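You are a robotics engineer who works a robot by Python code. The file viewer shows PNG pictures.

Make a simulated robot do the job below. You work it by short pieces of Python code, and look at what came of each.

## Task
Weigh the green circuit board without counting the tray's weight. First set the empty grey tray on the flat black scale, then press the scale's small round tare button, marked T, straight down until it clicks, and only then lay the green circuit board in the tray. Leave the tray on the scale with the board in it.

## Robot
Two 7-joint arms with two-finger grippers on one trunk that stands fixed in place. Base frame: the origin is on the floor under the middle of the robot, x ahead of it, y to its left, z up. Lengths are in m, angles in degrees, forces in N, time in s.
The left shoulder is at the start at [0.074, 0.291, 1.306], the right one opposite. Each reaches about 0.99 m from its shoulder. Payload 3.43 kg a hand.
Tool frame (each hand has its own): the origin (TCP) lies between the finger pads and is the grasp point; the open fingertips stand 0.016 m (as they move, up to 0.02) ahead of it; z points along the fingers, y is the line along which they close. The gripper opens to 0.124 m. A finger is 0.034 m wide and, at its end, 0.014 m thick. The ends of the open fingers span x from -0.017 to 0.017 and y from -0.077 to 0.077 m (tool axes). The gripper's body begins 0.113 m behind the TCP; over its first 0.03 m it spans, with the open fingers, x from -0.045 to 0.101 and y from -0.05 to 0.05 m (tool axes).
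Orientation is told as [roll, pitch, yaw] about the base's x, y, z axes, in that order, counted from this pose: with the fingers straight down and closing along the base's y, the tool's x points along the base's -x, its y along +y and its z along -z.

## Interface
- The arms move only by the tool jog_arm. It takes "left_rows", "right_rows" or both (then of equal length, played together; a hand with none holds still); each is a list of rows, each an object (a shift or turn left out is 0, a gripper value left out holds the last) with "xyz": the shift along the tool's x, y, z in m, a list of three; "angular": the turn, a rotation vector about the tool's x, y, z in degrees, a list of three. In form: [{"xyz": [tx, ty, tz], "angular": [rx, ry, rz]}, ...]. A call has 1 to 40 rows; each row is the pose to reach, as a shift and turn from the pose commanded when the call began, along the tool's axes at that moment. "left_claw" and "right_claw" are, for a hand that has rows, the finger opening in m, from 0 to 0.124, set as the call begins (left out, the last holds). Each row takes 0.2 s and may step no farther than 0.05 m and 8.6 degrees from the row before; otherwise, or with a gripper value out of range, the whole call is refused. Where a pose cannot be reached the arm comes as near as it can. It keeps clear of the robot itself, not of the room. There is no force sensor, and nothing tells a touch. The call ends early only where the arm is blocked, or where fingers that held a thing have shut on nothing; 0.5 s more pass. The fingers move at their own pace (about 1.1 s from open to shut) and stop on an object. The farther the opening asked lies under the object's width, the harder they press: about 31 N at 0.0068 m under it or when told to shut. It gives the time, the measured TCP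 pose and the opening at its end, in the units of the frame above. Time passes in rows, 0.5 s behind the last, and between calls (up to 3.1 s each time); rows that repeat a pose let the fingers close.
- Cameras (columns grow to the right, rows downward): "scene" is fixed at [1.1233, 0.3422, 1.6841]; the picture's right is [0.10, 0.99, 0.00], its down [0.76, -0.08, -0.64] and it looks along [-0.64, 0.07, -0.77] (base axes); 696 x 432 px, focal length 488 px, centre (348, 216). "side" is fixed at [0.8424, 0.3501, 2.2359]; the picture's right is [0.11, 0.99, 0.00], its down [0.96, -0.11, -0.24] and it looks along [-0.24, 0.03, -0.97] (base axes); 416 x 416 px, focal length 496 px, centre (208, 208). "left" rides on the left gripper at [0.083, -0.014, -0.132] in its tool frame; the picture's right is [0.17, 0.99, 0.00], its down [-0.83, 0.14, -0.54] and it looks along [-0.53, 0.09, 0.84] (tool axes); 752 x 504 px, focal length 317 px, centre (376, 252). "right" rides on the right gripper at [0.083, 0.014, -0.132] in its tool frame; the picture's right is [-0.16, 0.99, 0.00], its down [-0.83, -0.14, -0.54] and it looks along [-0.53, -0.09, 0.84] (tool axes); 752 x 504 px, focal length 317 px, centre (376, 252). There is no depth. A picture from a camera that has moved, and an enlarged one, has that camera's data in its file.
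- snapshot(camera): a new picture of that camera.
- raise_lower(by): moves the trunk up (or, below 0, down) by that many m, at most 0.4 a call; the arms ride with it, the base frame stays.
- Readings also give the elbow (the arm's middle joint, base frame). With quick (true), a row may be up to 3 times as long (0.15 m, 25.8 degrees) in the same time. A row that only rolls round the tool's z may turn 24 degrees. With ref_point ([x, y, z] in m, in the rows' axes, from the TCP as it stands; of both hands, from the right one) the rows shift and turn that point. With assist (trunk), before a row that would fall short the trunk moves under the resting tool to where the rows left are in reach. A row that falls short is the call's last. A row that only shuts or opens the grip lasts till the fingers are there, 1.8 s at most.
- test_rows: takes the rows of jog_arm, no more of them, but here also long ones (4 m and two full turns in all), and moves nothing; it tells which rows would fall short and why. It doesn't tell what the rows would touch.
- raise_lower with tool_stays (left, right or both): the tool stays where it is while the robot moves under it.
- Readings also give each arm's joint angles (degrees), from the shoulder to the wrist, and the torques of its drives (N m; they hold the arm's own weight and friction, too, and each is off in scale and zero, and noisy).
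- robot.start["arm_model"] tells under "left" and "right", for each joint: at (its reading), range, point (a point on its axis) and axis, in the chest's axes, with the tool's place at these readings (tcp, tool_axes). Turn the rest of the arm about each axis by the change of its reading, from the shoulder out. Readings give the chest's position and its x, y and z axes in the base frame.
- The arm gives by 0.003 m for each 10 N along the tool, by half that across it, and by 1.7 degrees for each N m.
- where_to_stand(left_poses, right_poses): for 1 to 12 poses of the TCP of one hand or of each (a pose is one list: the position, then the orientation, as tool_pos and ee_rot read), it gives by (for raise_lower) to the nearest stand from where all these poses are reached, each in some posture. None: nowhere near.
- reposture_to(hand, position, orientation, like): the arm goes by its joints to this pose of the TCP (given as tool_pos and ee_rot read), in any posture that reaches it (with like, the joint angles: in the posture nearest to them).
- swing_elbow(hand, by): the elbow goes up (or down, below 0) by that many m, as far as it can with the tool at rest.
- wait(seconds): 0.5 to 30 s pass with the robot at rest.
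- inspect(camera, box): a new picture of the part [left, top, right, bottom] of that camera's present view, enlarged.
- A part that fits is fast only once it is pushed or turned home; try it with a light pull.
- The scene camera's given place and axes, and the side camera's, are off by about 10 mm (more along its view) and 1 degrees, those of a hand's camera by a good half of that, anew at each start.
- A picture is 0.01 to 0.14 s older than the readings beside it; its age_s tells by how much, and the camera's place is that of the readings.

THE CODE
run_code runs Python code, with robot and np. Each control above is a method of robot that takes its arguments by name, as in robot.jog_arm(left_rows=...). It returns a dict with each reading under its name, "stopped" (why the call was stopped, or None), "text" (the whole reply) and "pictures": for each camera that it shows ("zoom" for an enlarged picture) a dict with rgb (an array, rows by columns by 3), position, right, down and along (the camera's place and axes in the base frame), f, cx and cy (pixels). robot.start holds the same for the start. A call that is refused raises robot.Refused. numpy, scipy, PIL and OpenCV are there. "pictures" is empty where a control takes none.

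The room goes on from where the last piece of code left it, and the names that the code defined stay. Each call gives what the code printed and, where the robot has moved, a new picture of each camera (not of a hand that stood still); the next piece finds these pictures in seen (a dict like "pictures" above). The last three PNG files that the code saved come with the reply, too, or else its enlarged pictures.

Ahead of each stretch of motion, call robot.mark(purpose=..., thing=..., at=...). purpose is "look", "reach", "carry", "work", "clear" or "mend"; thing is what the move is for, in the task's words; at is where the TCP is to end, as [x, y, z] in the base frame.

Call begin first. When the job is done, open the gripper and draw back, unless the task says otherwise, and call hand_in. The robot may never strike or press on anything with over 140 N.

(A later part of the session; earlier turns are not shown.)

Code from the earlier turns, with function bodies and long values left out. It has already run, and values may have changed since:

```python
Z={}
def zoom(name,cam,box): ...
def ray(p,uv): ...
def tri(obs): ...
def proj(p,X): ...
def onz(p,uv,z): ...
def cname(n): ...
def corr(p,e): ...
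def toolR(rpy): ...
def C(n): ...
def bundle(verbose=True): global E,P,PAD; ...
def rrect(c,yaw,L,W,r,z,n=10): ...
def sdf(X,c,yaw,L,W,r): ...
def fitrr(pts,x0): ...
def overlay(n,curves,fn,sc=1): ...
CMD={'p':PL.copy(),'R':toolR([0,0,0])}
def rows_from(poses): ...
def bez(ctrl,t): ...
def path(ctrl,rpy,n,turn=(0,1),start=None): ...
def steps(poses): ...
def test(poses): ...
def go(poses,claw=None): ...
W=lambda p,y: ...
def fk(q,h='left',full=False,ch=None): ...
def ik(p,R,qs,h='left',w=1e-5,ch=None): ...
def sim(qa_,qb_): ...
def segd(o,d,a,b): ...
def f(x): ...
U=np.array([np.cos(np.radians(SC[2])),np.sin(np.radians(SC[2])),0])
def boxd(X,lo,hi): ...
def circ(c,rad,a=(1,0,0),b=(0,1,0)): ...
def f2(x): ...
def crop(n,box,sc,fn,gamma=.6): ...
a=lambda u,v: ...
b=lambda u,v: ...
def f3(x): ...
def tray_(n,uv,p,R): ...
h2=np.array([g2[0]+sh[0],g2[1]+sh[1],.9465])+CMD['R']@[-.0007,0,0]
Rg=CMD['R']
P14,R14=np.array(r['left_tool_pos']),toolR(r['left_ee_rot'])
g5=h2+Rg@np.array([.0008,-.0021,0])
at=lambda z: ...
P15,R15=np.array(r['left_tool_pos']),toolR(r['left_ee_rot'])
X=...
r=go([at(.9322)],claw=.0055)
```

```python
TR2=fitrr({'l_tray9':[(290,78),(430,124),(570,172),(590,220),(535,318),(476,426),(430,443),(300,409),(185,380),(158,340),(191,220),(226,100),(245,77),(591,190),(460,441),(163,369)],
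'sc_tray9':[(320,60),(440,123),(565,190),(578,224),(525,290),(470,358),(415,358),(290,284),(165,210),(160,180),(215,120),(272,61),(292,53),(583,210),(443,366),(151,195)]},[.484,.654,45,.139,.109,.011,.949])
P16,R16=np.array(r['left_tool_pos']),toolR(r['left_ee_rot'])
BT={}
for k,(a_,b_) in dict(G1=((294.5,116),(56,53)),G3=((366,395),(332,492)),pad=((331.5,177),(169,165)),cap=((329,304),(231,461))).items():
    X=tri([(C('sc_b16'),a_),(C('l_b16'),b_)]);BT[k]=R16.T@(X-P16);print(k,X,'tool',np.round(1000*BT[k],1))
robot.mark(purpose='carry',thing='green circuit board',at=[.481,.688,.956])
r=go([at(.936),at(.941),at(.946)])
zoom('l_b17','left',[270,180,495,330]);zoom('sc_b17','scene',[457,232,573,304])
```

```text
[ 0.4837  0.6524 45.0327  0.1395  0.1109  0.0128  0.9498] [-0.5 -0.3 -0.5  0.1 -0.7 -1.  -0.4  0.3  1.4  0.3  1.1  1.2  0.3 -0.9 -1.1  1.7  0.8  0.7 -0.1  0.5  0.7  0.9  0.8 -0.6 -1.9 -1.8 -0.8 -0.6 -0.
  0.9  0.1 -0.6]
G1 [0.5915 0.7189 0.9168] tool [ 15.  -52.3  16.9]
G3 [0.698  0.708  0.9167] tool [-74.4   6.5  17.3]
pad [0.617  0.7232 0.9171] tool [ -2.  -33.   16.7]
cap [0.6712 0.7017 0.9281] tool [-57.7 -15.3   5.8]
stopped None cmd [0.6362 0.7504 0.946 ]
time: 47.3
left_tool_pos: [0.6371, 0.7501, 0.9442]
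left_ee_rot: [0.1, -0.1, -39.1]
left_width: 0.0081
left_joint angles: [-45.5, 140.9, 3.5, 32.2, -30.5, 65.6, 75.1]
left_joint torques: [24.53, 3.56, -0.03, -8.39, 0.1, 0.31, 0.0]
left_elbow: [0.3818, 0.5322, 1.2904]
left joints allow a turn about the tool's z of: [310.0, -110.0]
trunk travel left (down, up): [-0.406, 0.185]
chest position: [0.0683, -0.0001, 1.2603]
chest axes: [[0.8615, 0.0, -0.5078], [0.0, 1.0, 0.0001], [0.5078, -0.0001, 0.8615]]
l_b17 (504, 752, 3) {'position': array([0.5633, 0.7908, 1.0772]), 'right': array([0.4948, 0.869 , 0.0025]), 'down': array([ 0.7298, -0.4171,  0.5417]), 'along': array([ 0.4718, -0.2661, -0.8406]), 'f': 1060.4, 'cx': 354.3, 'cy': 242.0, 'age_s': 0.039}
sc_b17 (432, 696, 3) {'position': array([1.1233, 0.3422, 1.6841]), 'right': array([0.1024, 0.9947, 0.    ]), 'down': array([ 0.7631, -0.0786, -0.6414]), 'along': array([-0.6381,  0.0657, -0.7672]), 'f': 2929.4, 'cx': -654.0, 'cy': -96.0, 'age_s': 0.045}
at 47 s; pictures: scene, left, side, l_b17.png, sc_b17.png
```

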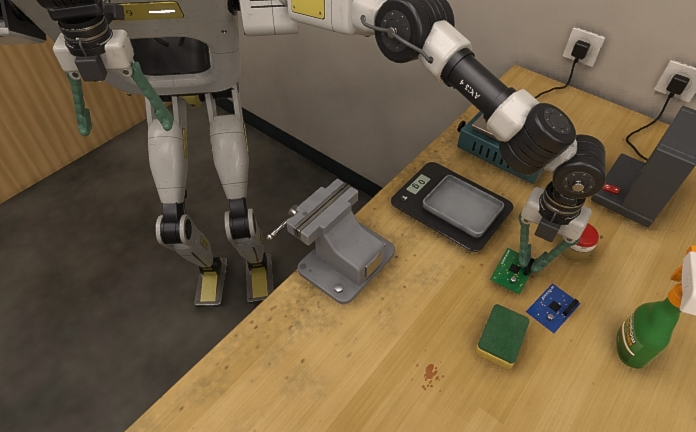

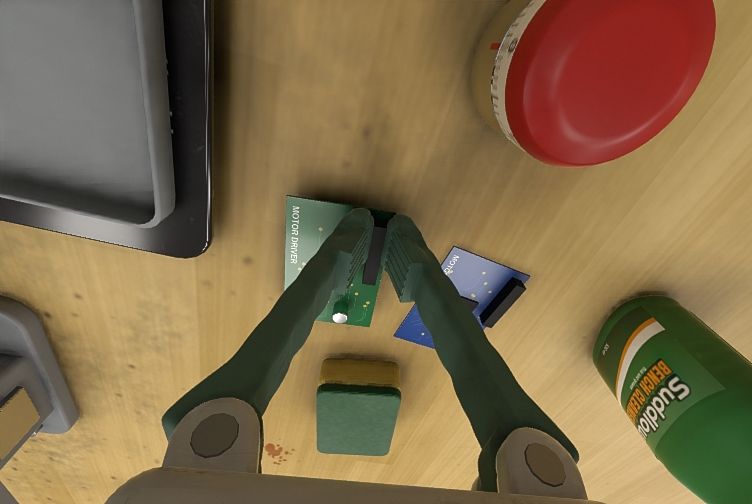

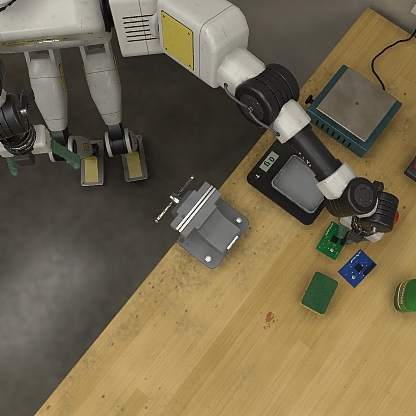

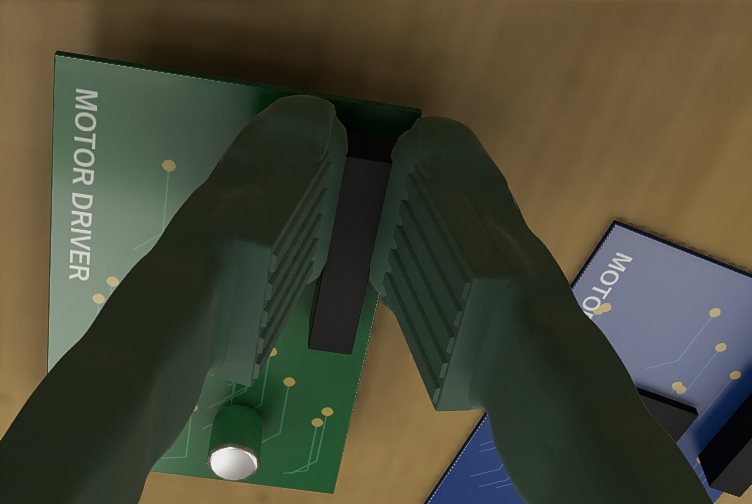

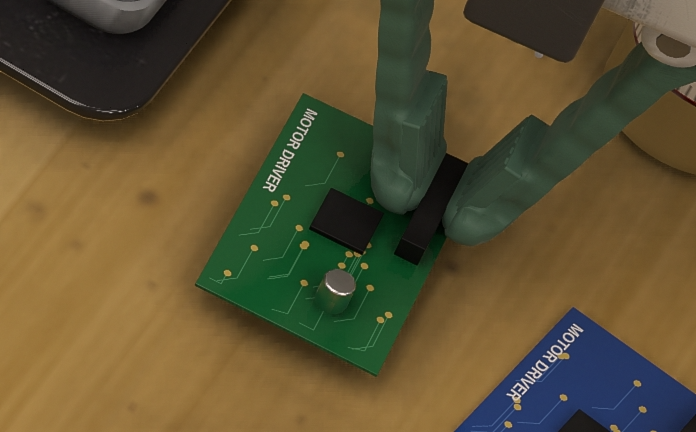

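```python
Rp=toolR([0,0,-45]);tc=np.array([.4839,.6529,0])
pl=tc-Rp@np.array([-.0287,-.0229,0]);pl[2]=0;print(pl)
ps=path([CMD['p']+[0,0,.06],[.56,.72,1.01],pl+[0,0,1.015],pl+[0,0,.979]],[0,0,-45],13,turn=(.15,.9));print(steps(ps))
for p_,_ in ps: print(p_,round((p_-tc)@U-.0523,3))
t=robot.test_rows(left_rows=rows_from(ps+[(pl+[0,0,.954],Rp)]))['text'];print(t)
if t.startswith('every'):
    robot.mark(purpose='carry',thing='green circuit board',at=[pl[0],pl[1],.955])
    r=go(ps)
    Z['l_18']=r['pictures']['left'] if 'left' in r['pictures'] else robot.snapshot(camera='left')['pictures']['left']
    zoom('l_b18','left',[200,140,500,340]);zoom('sc_b18','scene',[400,165,516,237])
```

```text
[0.4798 0.6894 0.    ]
(np.float64(0.02200617917846715), np.float64(0.840649370353515))
[0.6359 0.7502 0.9526] 0.124
[0.6333 0.7492 0.9636] 0.121
[0.6259 0.7463 0.9764] 0.114
[0.6128 0.7411 0.9878] 0.101
[0.5956 0.7343 0.9961] 0.084
[0.5762 0.7267 1.0016] 0.065
[0.5559 0.7188 1.0046] 0.045
[0.5358 0.711  1.0055] 0.025
[0.5169 0.7037 1.0042] 0.007
[0.5003 0.6973 1.0006] -0.009
[0.4875 0.6923 0.9942] -0.022
[0.4809 0.6898 0.9855] -0.028
[0.4798 0.6894 0.979 ] -0.029
every row is in reach
stopped None cmd [0.4798 0.6894 0.979 ]
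time: 50.3
left_tool_pos: [0.4792, 0.6893, 0.9788]
left_ee_rot: [-0.1, -0.1, -44.9]
left_width: 0.0081
left_joint angles: [-0.4, 128.1, -7.6, 88.5, -45.6, 33.1, 65.8]
left_joint torques: [15.84, 16.41, 5.25, -4.97, 0.12, 0.31, -0.01]
left_elbow: [0.233, 0.5971, 1.4362]
left joints allow a turn about the tool's z of: [260.0, -120.0]
trunk travel left (down, up): [-0.406, 0.185]
chest position: [0.0684, -0.0, 1.2603]
chest axes: [[0.8614, 0.0, -0.5079], [0.0, 1.0, 0.0], [0.5079, 0.0, 0.8614]]
l_b18 (504, 752, 3) {'position': array([0.4101, 0.7382, 1.1116]), 'right': array([ 0.5792,  0.8152, -0.0032]), 'down': array([ 0.6868, -0.4859,  0.5406]), 'along': array([ 0.4391, -0.3153, -0.8413]), 'f': 795.3, 'cx': 441.2, 'cy': 282.1, 'age_s': 0.03}
sc_b18 (432, 696, 3) {'position': array([1.1233, 0.3422, 1.6841]), 'right': array([0.1024, 0.9947, 0.    ]), 'down': array([ 0.7631, -0.0786, -0.6414]), 'along': array([-0.6381,  0.0657, -0.7672]), 'f': 2929.4, 'cx': -312.0, 'cy': 306.0, 'age_s': 0.104}
at 50 s; pictures: scene, left, side, l_b18.png, sc_b18.png
```

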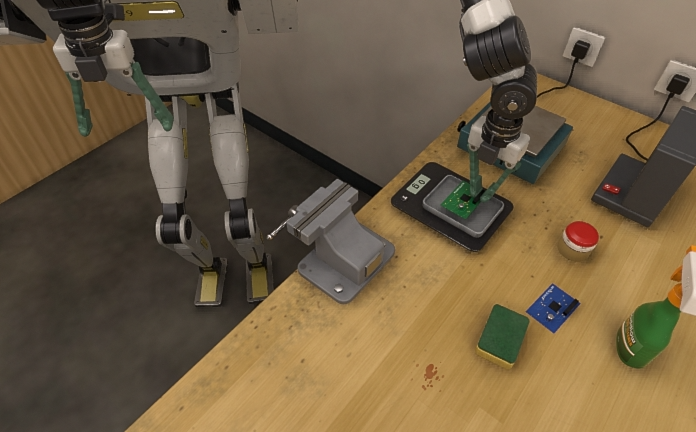

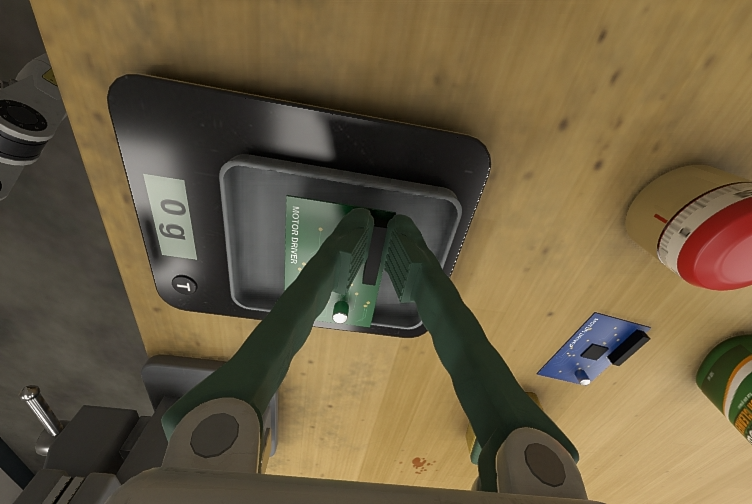

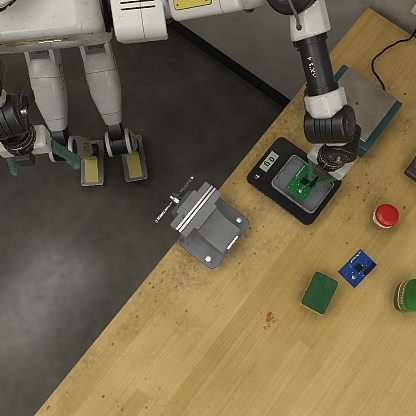

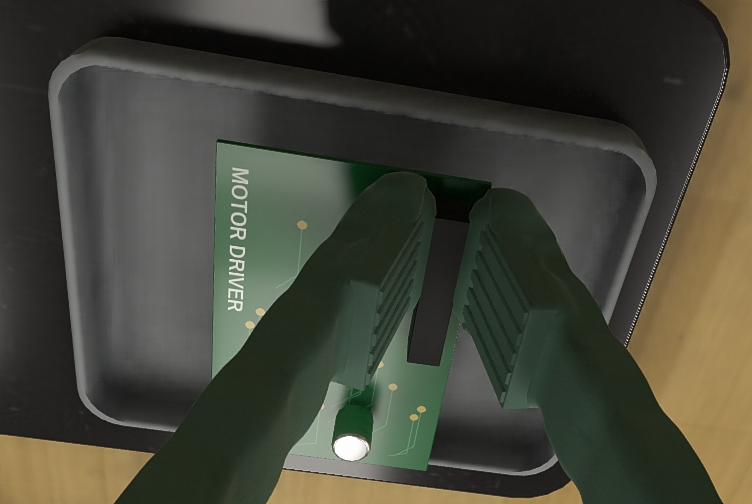

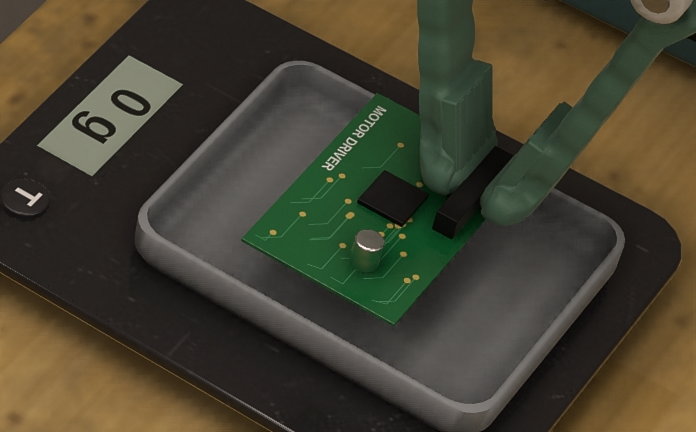

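```python
P18,R18=np.array(r['left_tool_pos']),toolR(r['left_ee_rot']);Q={}
for k,(a_,b_) in dict(G1=((377,93),(217,142)),G3=((397,323),(426,470)),pad=((400.5,145.5),(302,225)),cap=((369,240),(350,446))).items():
    X=tri([(C('sc_b18'),a_),(C('l_b18'),b_)]);Q[k]=R18.T@(X-P18);print(k,X,'tool',np.round(1000*Q[k],1))
wall=[R18.T@(onz(C('l_b18'),uv,.9498)-P18) for uv in[(200,76),(500,127),(150,421),(480,467)]];print(np.round(1000*np.array(wall),1))
c1=min(wall[0][0],wall[1][0])-.0175;c2=Q['G3'][0]-max(wall[2][0],wall[3][0]);print(c1,c2)
if c1+c2>.007 and abs(c1-c2)<.008:
    pl2=pl+Rp@[(c1-c2)/2,0,0]
    robot.mark(purpose='carry',thing='green circuit board',at=[pl2[0],pl2[1],.955])
    r=go([(pl2+[0,0,z],Rp) for z in(.975,.968,.962,.9575,.9550)])
    zoom('l_b19','left',[90,140,500,360]);zoom('sc_b19','scene',[400,165,516,237])
```

```text
G1 [0.4311 0.6628 0.9619] tool [ 15.4 -52.7  17. ]
G3 [0.5366 0.6422 0.9621] tool [-73.9   7.2  16.8]
pad [0.457  0.6645 0.9618] tool [ -1.8 -33.2  17. ]
cap [0.5092 0.6379 0.9732] tool [-57.5 -15.2   5.8]
[[ 24.7 -59.9  29.1]
 [ 24.3   7.5  28.9]
 [-81.1 -73.5  29.3]
 [-82.7  24.2  29.1]]
0.006838459482862255 0.007149668029482664
stopped None cmd [0.4799 0.6893 0.955 ]
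time: 51.6
left_tool_pos: [0.4797, 0.6898, 0.9546]
left_ee_rot: [-0.1, -0.2, -44.9]
left_width: 0.0081
left_joint angles: [-3.5, 126.8, -6.3, 88.2, -44.1, 31.3, 66.4]
left_joint torques: [16.1, 15.9, 5.14, -4.55, 0.07, 0.16, 0.05]
left_elbow: [0.2393, 0.6018, 1.4205]
left joints allow a turn about the tool's z of: [260.0, -120.0]
trunk travel left (down, up): [-0.406, 0.185]
chest position: [0.0684, 0.0001, 1.2603]
chest axes: [[0.8615, 0.0, -0.5078], [0.0, 1.0, 0.0], [0.5078, 0.0, 0.8615]]
l_b19 (504, 752, 3) {'position': array([0.4128, 0.7376, 1.087 ]), 'right': array([ 0.5795,  0.8149, -0.0029]), 'down': array([ 0.686 , -0.4858,  0.5416]), 'along': array([ 0.44  , -0.3159, -0.8406]), 'f': 581.9, 'cx': 524.6, 'cy': 255.7, 'age_s': 0.044}
sc_b19 (432, 696, 3) {'position': array([1.1233, 0.3422, 1.6841]), 'right': array([0.1024, 0.9947, 0.    ]), 'down': array([ 0.7631, -0.0786, -0.6414]), 'along': array([-0.6381,  0.0657, -0.7672]), 'f': 2929.4, 'cx': -312.0, 'cy': 306.0, 'age_s': 0.084}
at 52 s; pictures: scene, left, side, l_b19.png, sc_b19.png
```

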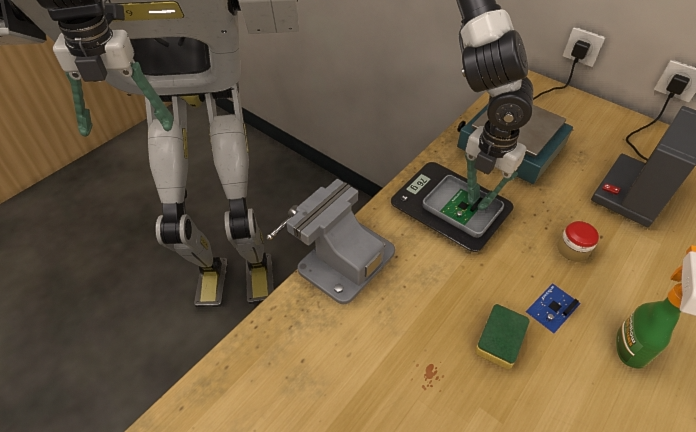

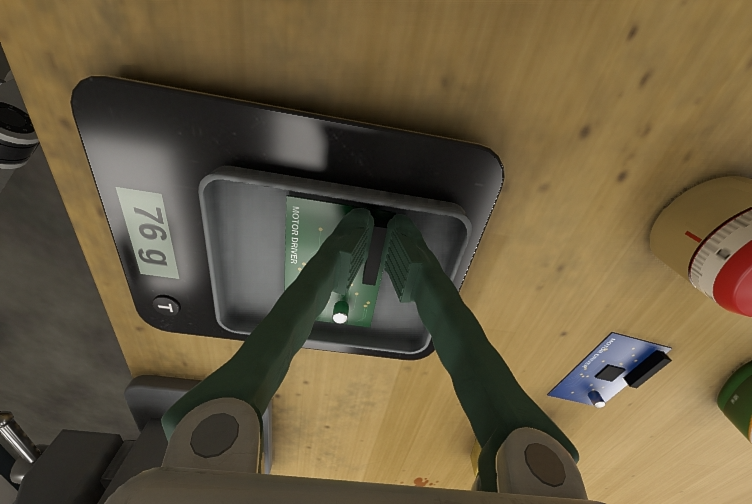

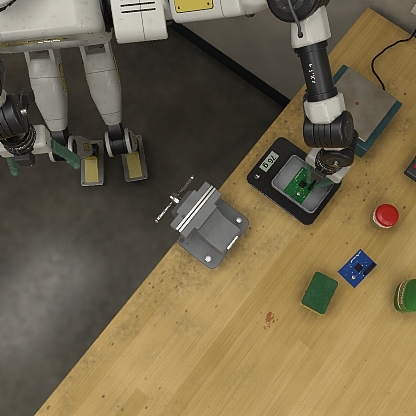

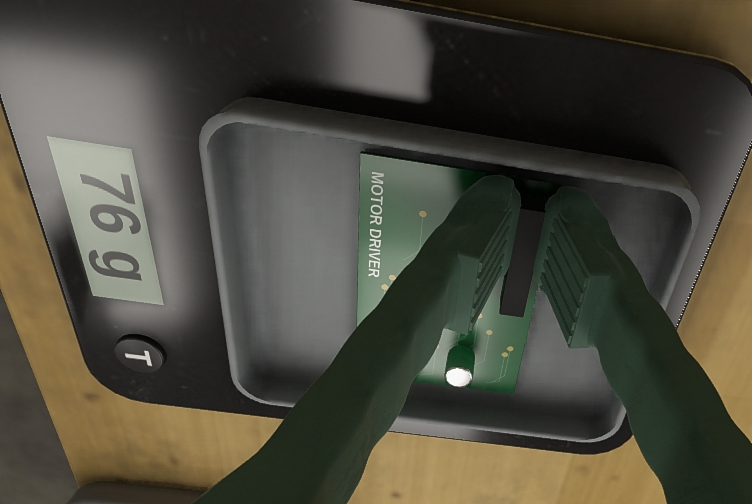

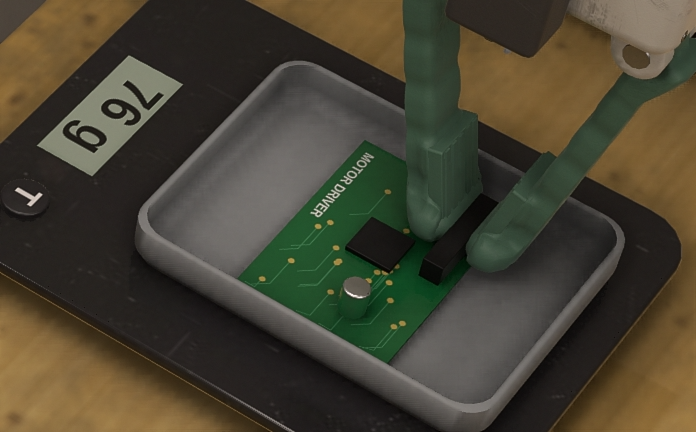

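```python
end=pl2+[-.02,-.04,1.12]
robot.mark(purpose='clear',thing='green circuit board',at=end.tolist())
r=go([(CMD['p'],Rp)]+[(pl2+[0,0,z],Rp) for z in(.958,.969,.988)],claw=.015)
if r['stopped'] is None:
    r=go(path([pl2+[0,0,1.06],end],[0,0,-45],7),claw=.124)
    zoom('l_end','left',[220,20,520,240]);zoom('sc_end','scene',[385,155,525,255]);zoom('sd_end','side',[240,130,350,240])
```

```text
stopped None cmd [0.4799 0.6893 0.988 ]
time: 53.0
left_tool_pos: [0.4794, 0.6891, 0.9888]
left_ee_rot: [0.0, -0.2, -44.9]
left_width: 0.0148
left_joint angles: [0.5, 128.5, -7.6, 88.3, -46.6, 33.9, 65.4]
left_joint torques: [16.01, 16.53, 4.9, -4.51, 0.0, 0.32, -0.06]
left_elbow: [0.2292, 0.5927, 1.4408]
left joints allow a turn about the tool's z of: [260.0, -120.0]
trunk travel left (down, up): [-0.406, 0.185]
chest position: [0.0681, -0.0004, 1.2603]
chest axes: [[0.8616, 0.0002, -0.5076], [0.0, 1.0, 0.0003], [0.5076, -0.0003, 0.8616]]
stopped None cmd [0.4599 0.6493 1.12  ]
time: 54.8
left_tool_pos: [0.4596, 0.6502, 1.1192]
left_ee_rot: [0.2, 0.1, -45.0]
left_width: 0.1238
left_joint angles: [16.9, 135.7, -7.9, 94.3, -59.4, 41.8, 63.8]
left_joint torques: [13.24, 16.29, 5.73, -5.72, 0.11, 0.29, -0.06]
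left_elbow: [0.1798, 0.5641, 1.5036]
left joints allow a turn about the tool's z of: [240.0, -110.0]
trunk travel left (down, up): [-0.406, 0.185]
chest position: [0.0683, 0.0002, 1.2598]
chest axes: [[0.8613, -0.0001, -0.5081], [0.0, 1.0, -0.0002], [0.5081, 0.0002, 0.8613]]
l_end (504, 752, 3) {'position': array([0.391 , 0.6988, 1.2516]), 'right': array([0.5785, 0.8156, 0.0048]), 'down': array([ 0.6855, -0.4894,  0.5391]), 'along': array([ 0.4422, -0.3087, -0.8422]), 'f': 726.9, 'cx': 389.7, 'cy': 531.5, 'age_s': 0.051}
sc_end (432, 696, 3) {'position': array([1.1233, 0.3422, 1.6841]), 'right': array([0.1024, 0.9947, 0.    ]), 'down': array([ 0.7631, -0.0786, -0.6414]), 'along': array([-0.6381,  0.0657, -0.7672]), 'f': 2109.2, 'cx': -114.2, 'cy': 263.5, 'age_s': 0.058}
sd_end (416, 416, 3) {'position': array([0.8424, 0.3501, 2.2359]), 'right': array([0.1126, 0.9936, 0.    ]), 'down': array([ 0.9634, -0.1092, -0.2447]), 'along': array([-0.2431,  0.0276, -0.9696]), 'f': 1876.4, 'cx': -121.0, 'cy': 295.0, 'age_s': 0.038}
at 55 s; pictures: scene, left, side, l_end.png, sc_end.png, sd_end.png
```

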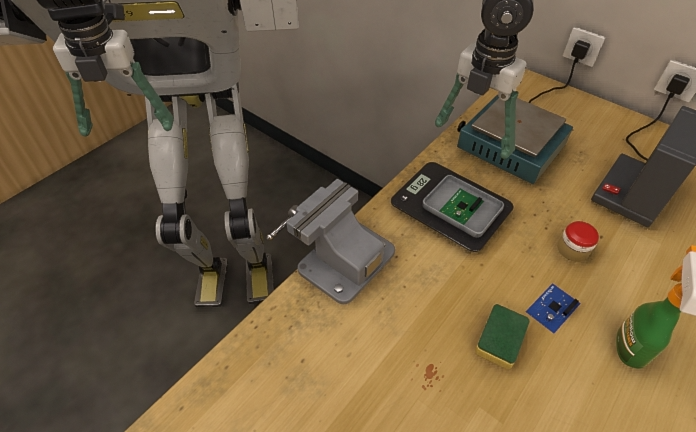

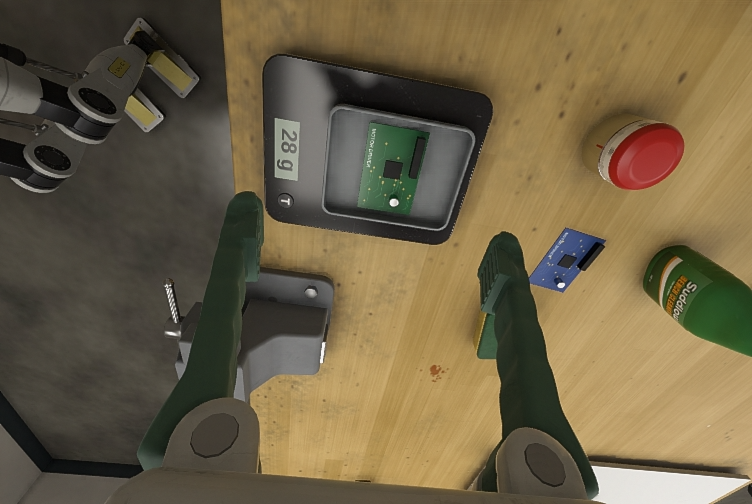

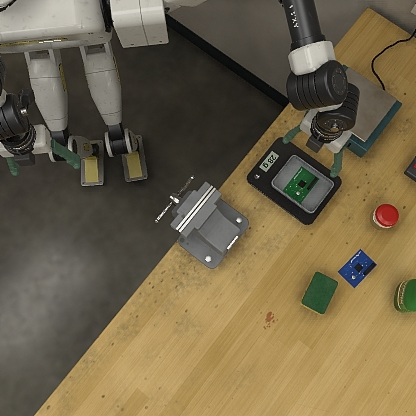

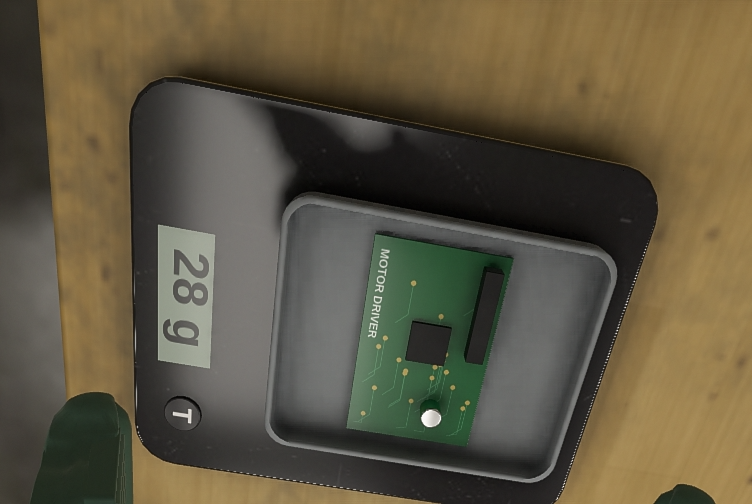

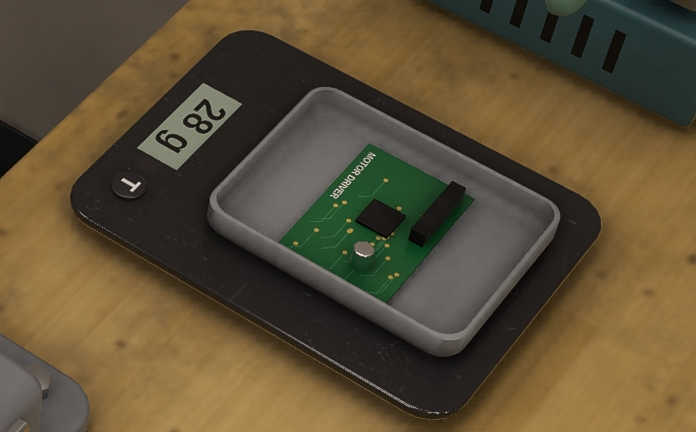

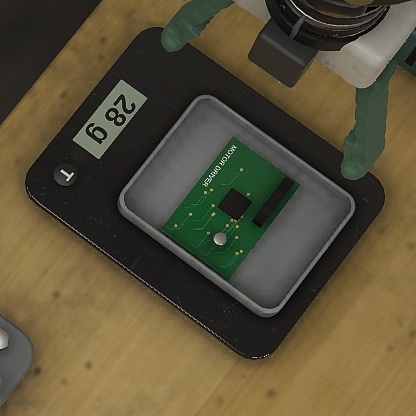

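Request:
hand_in()

```text
Handed in.
```

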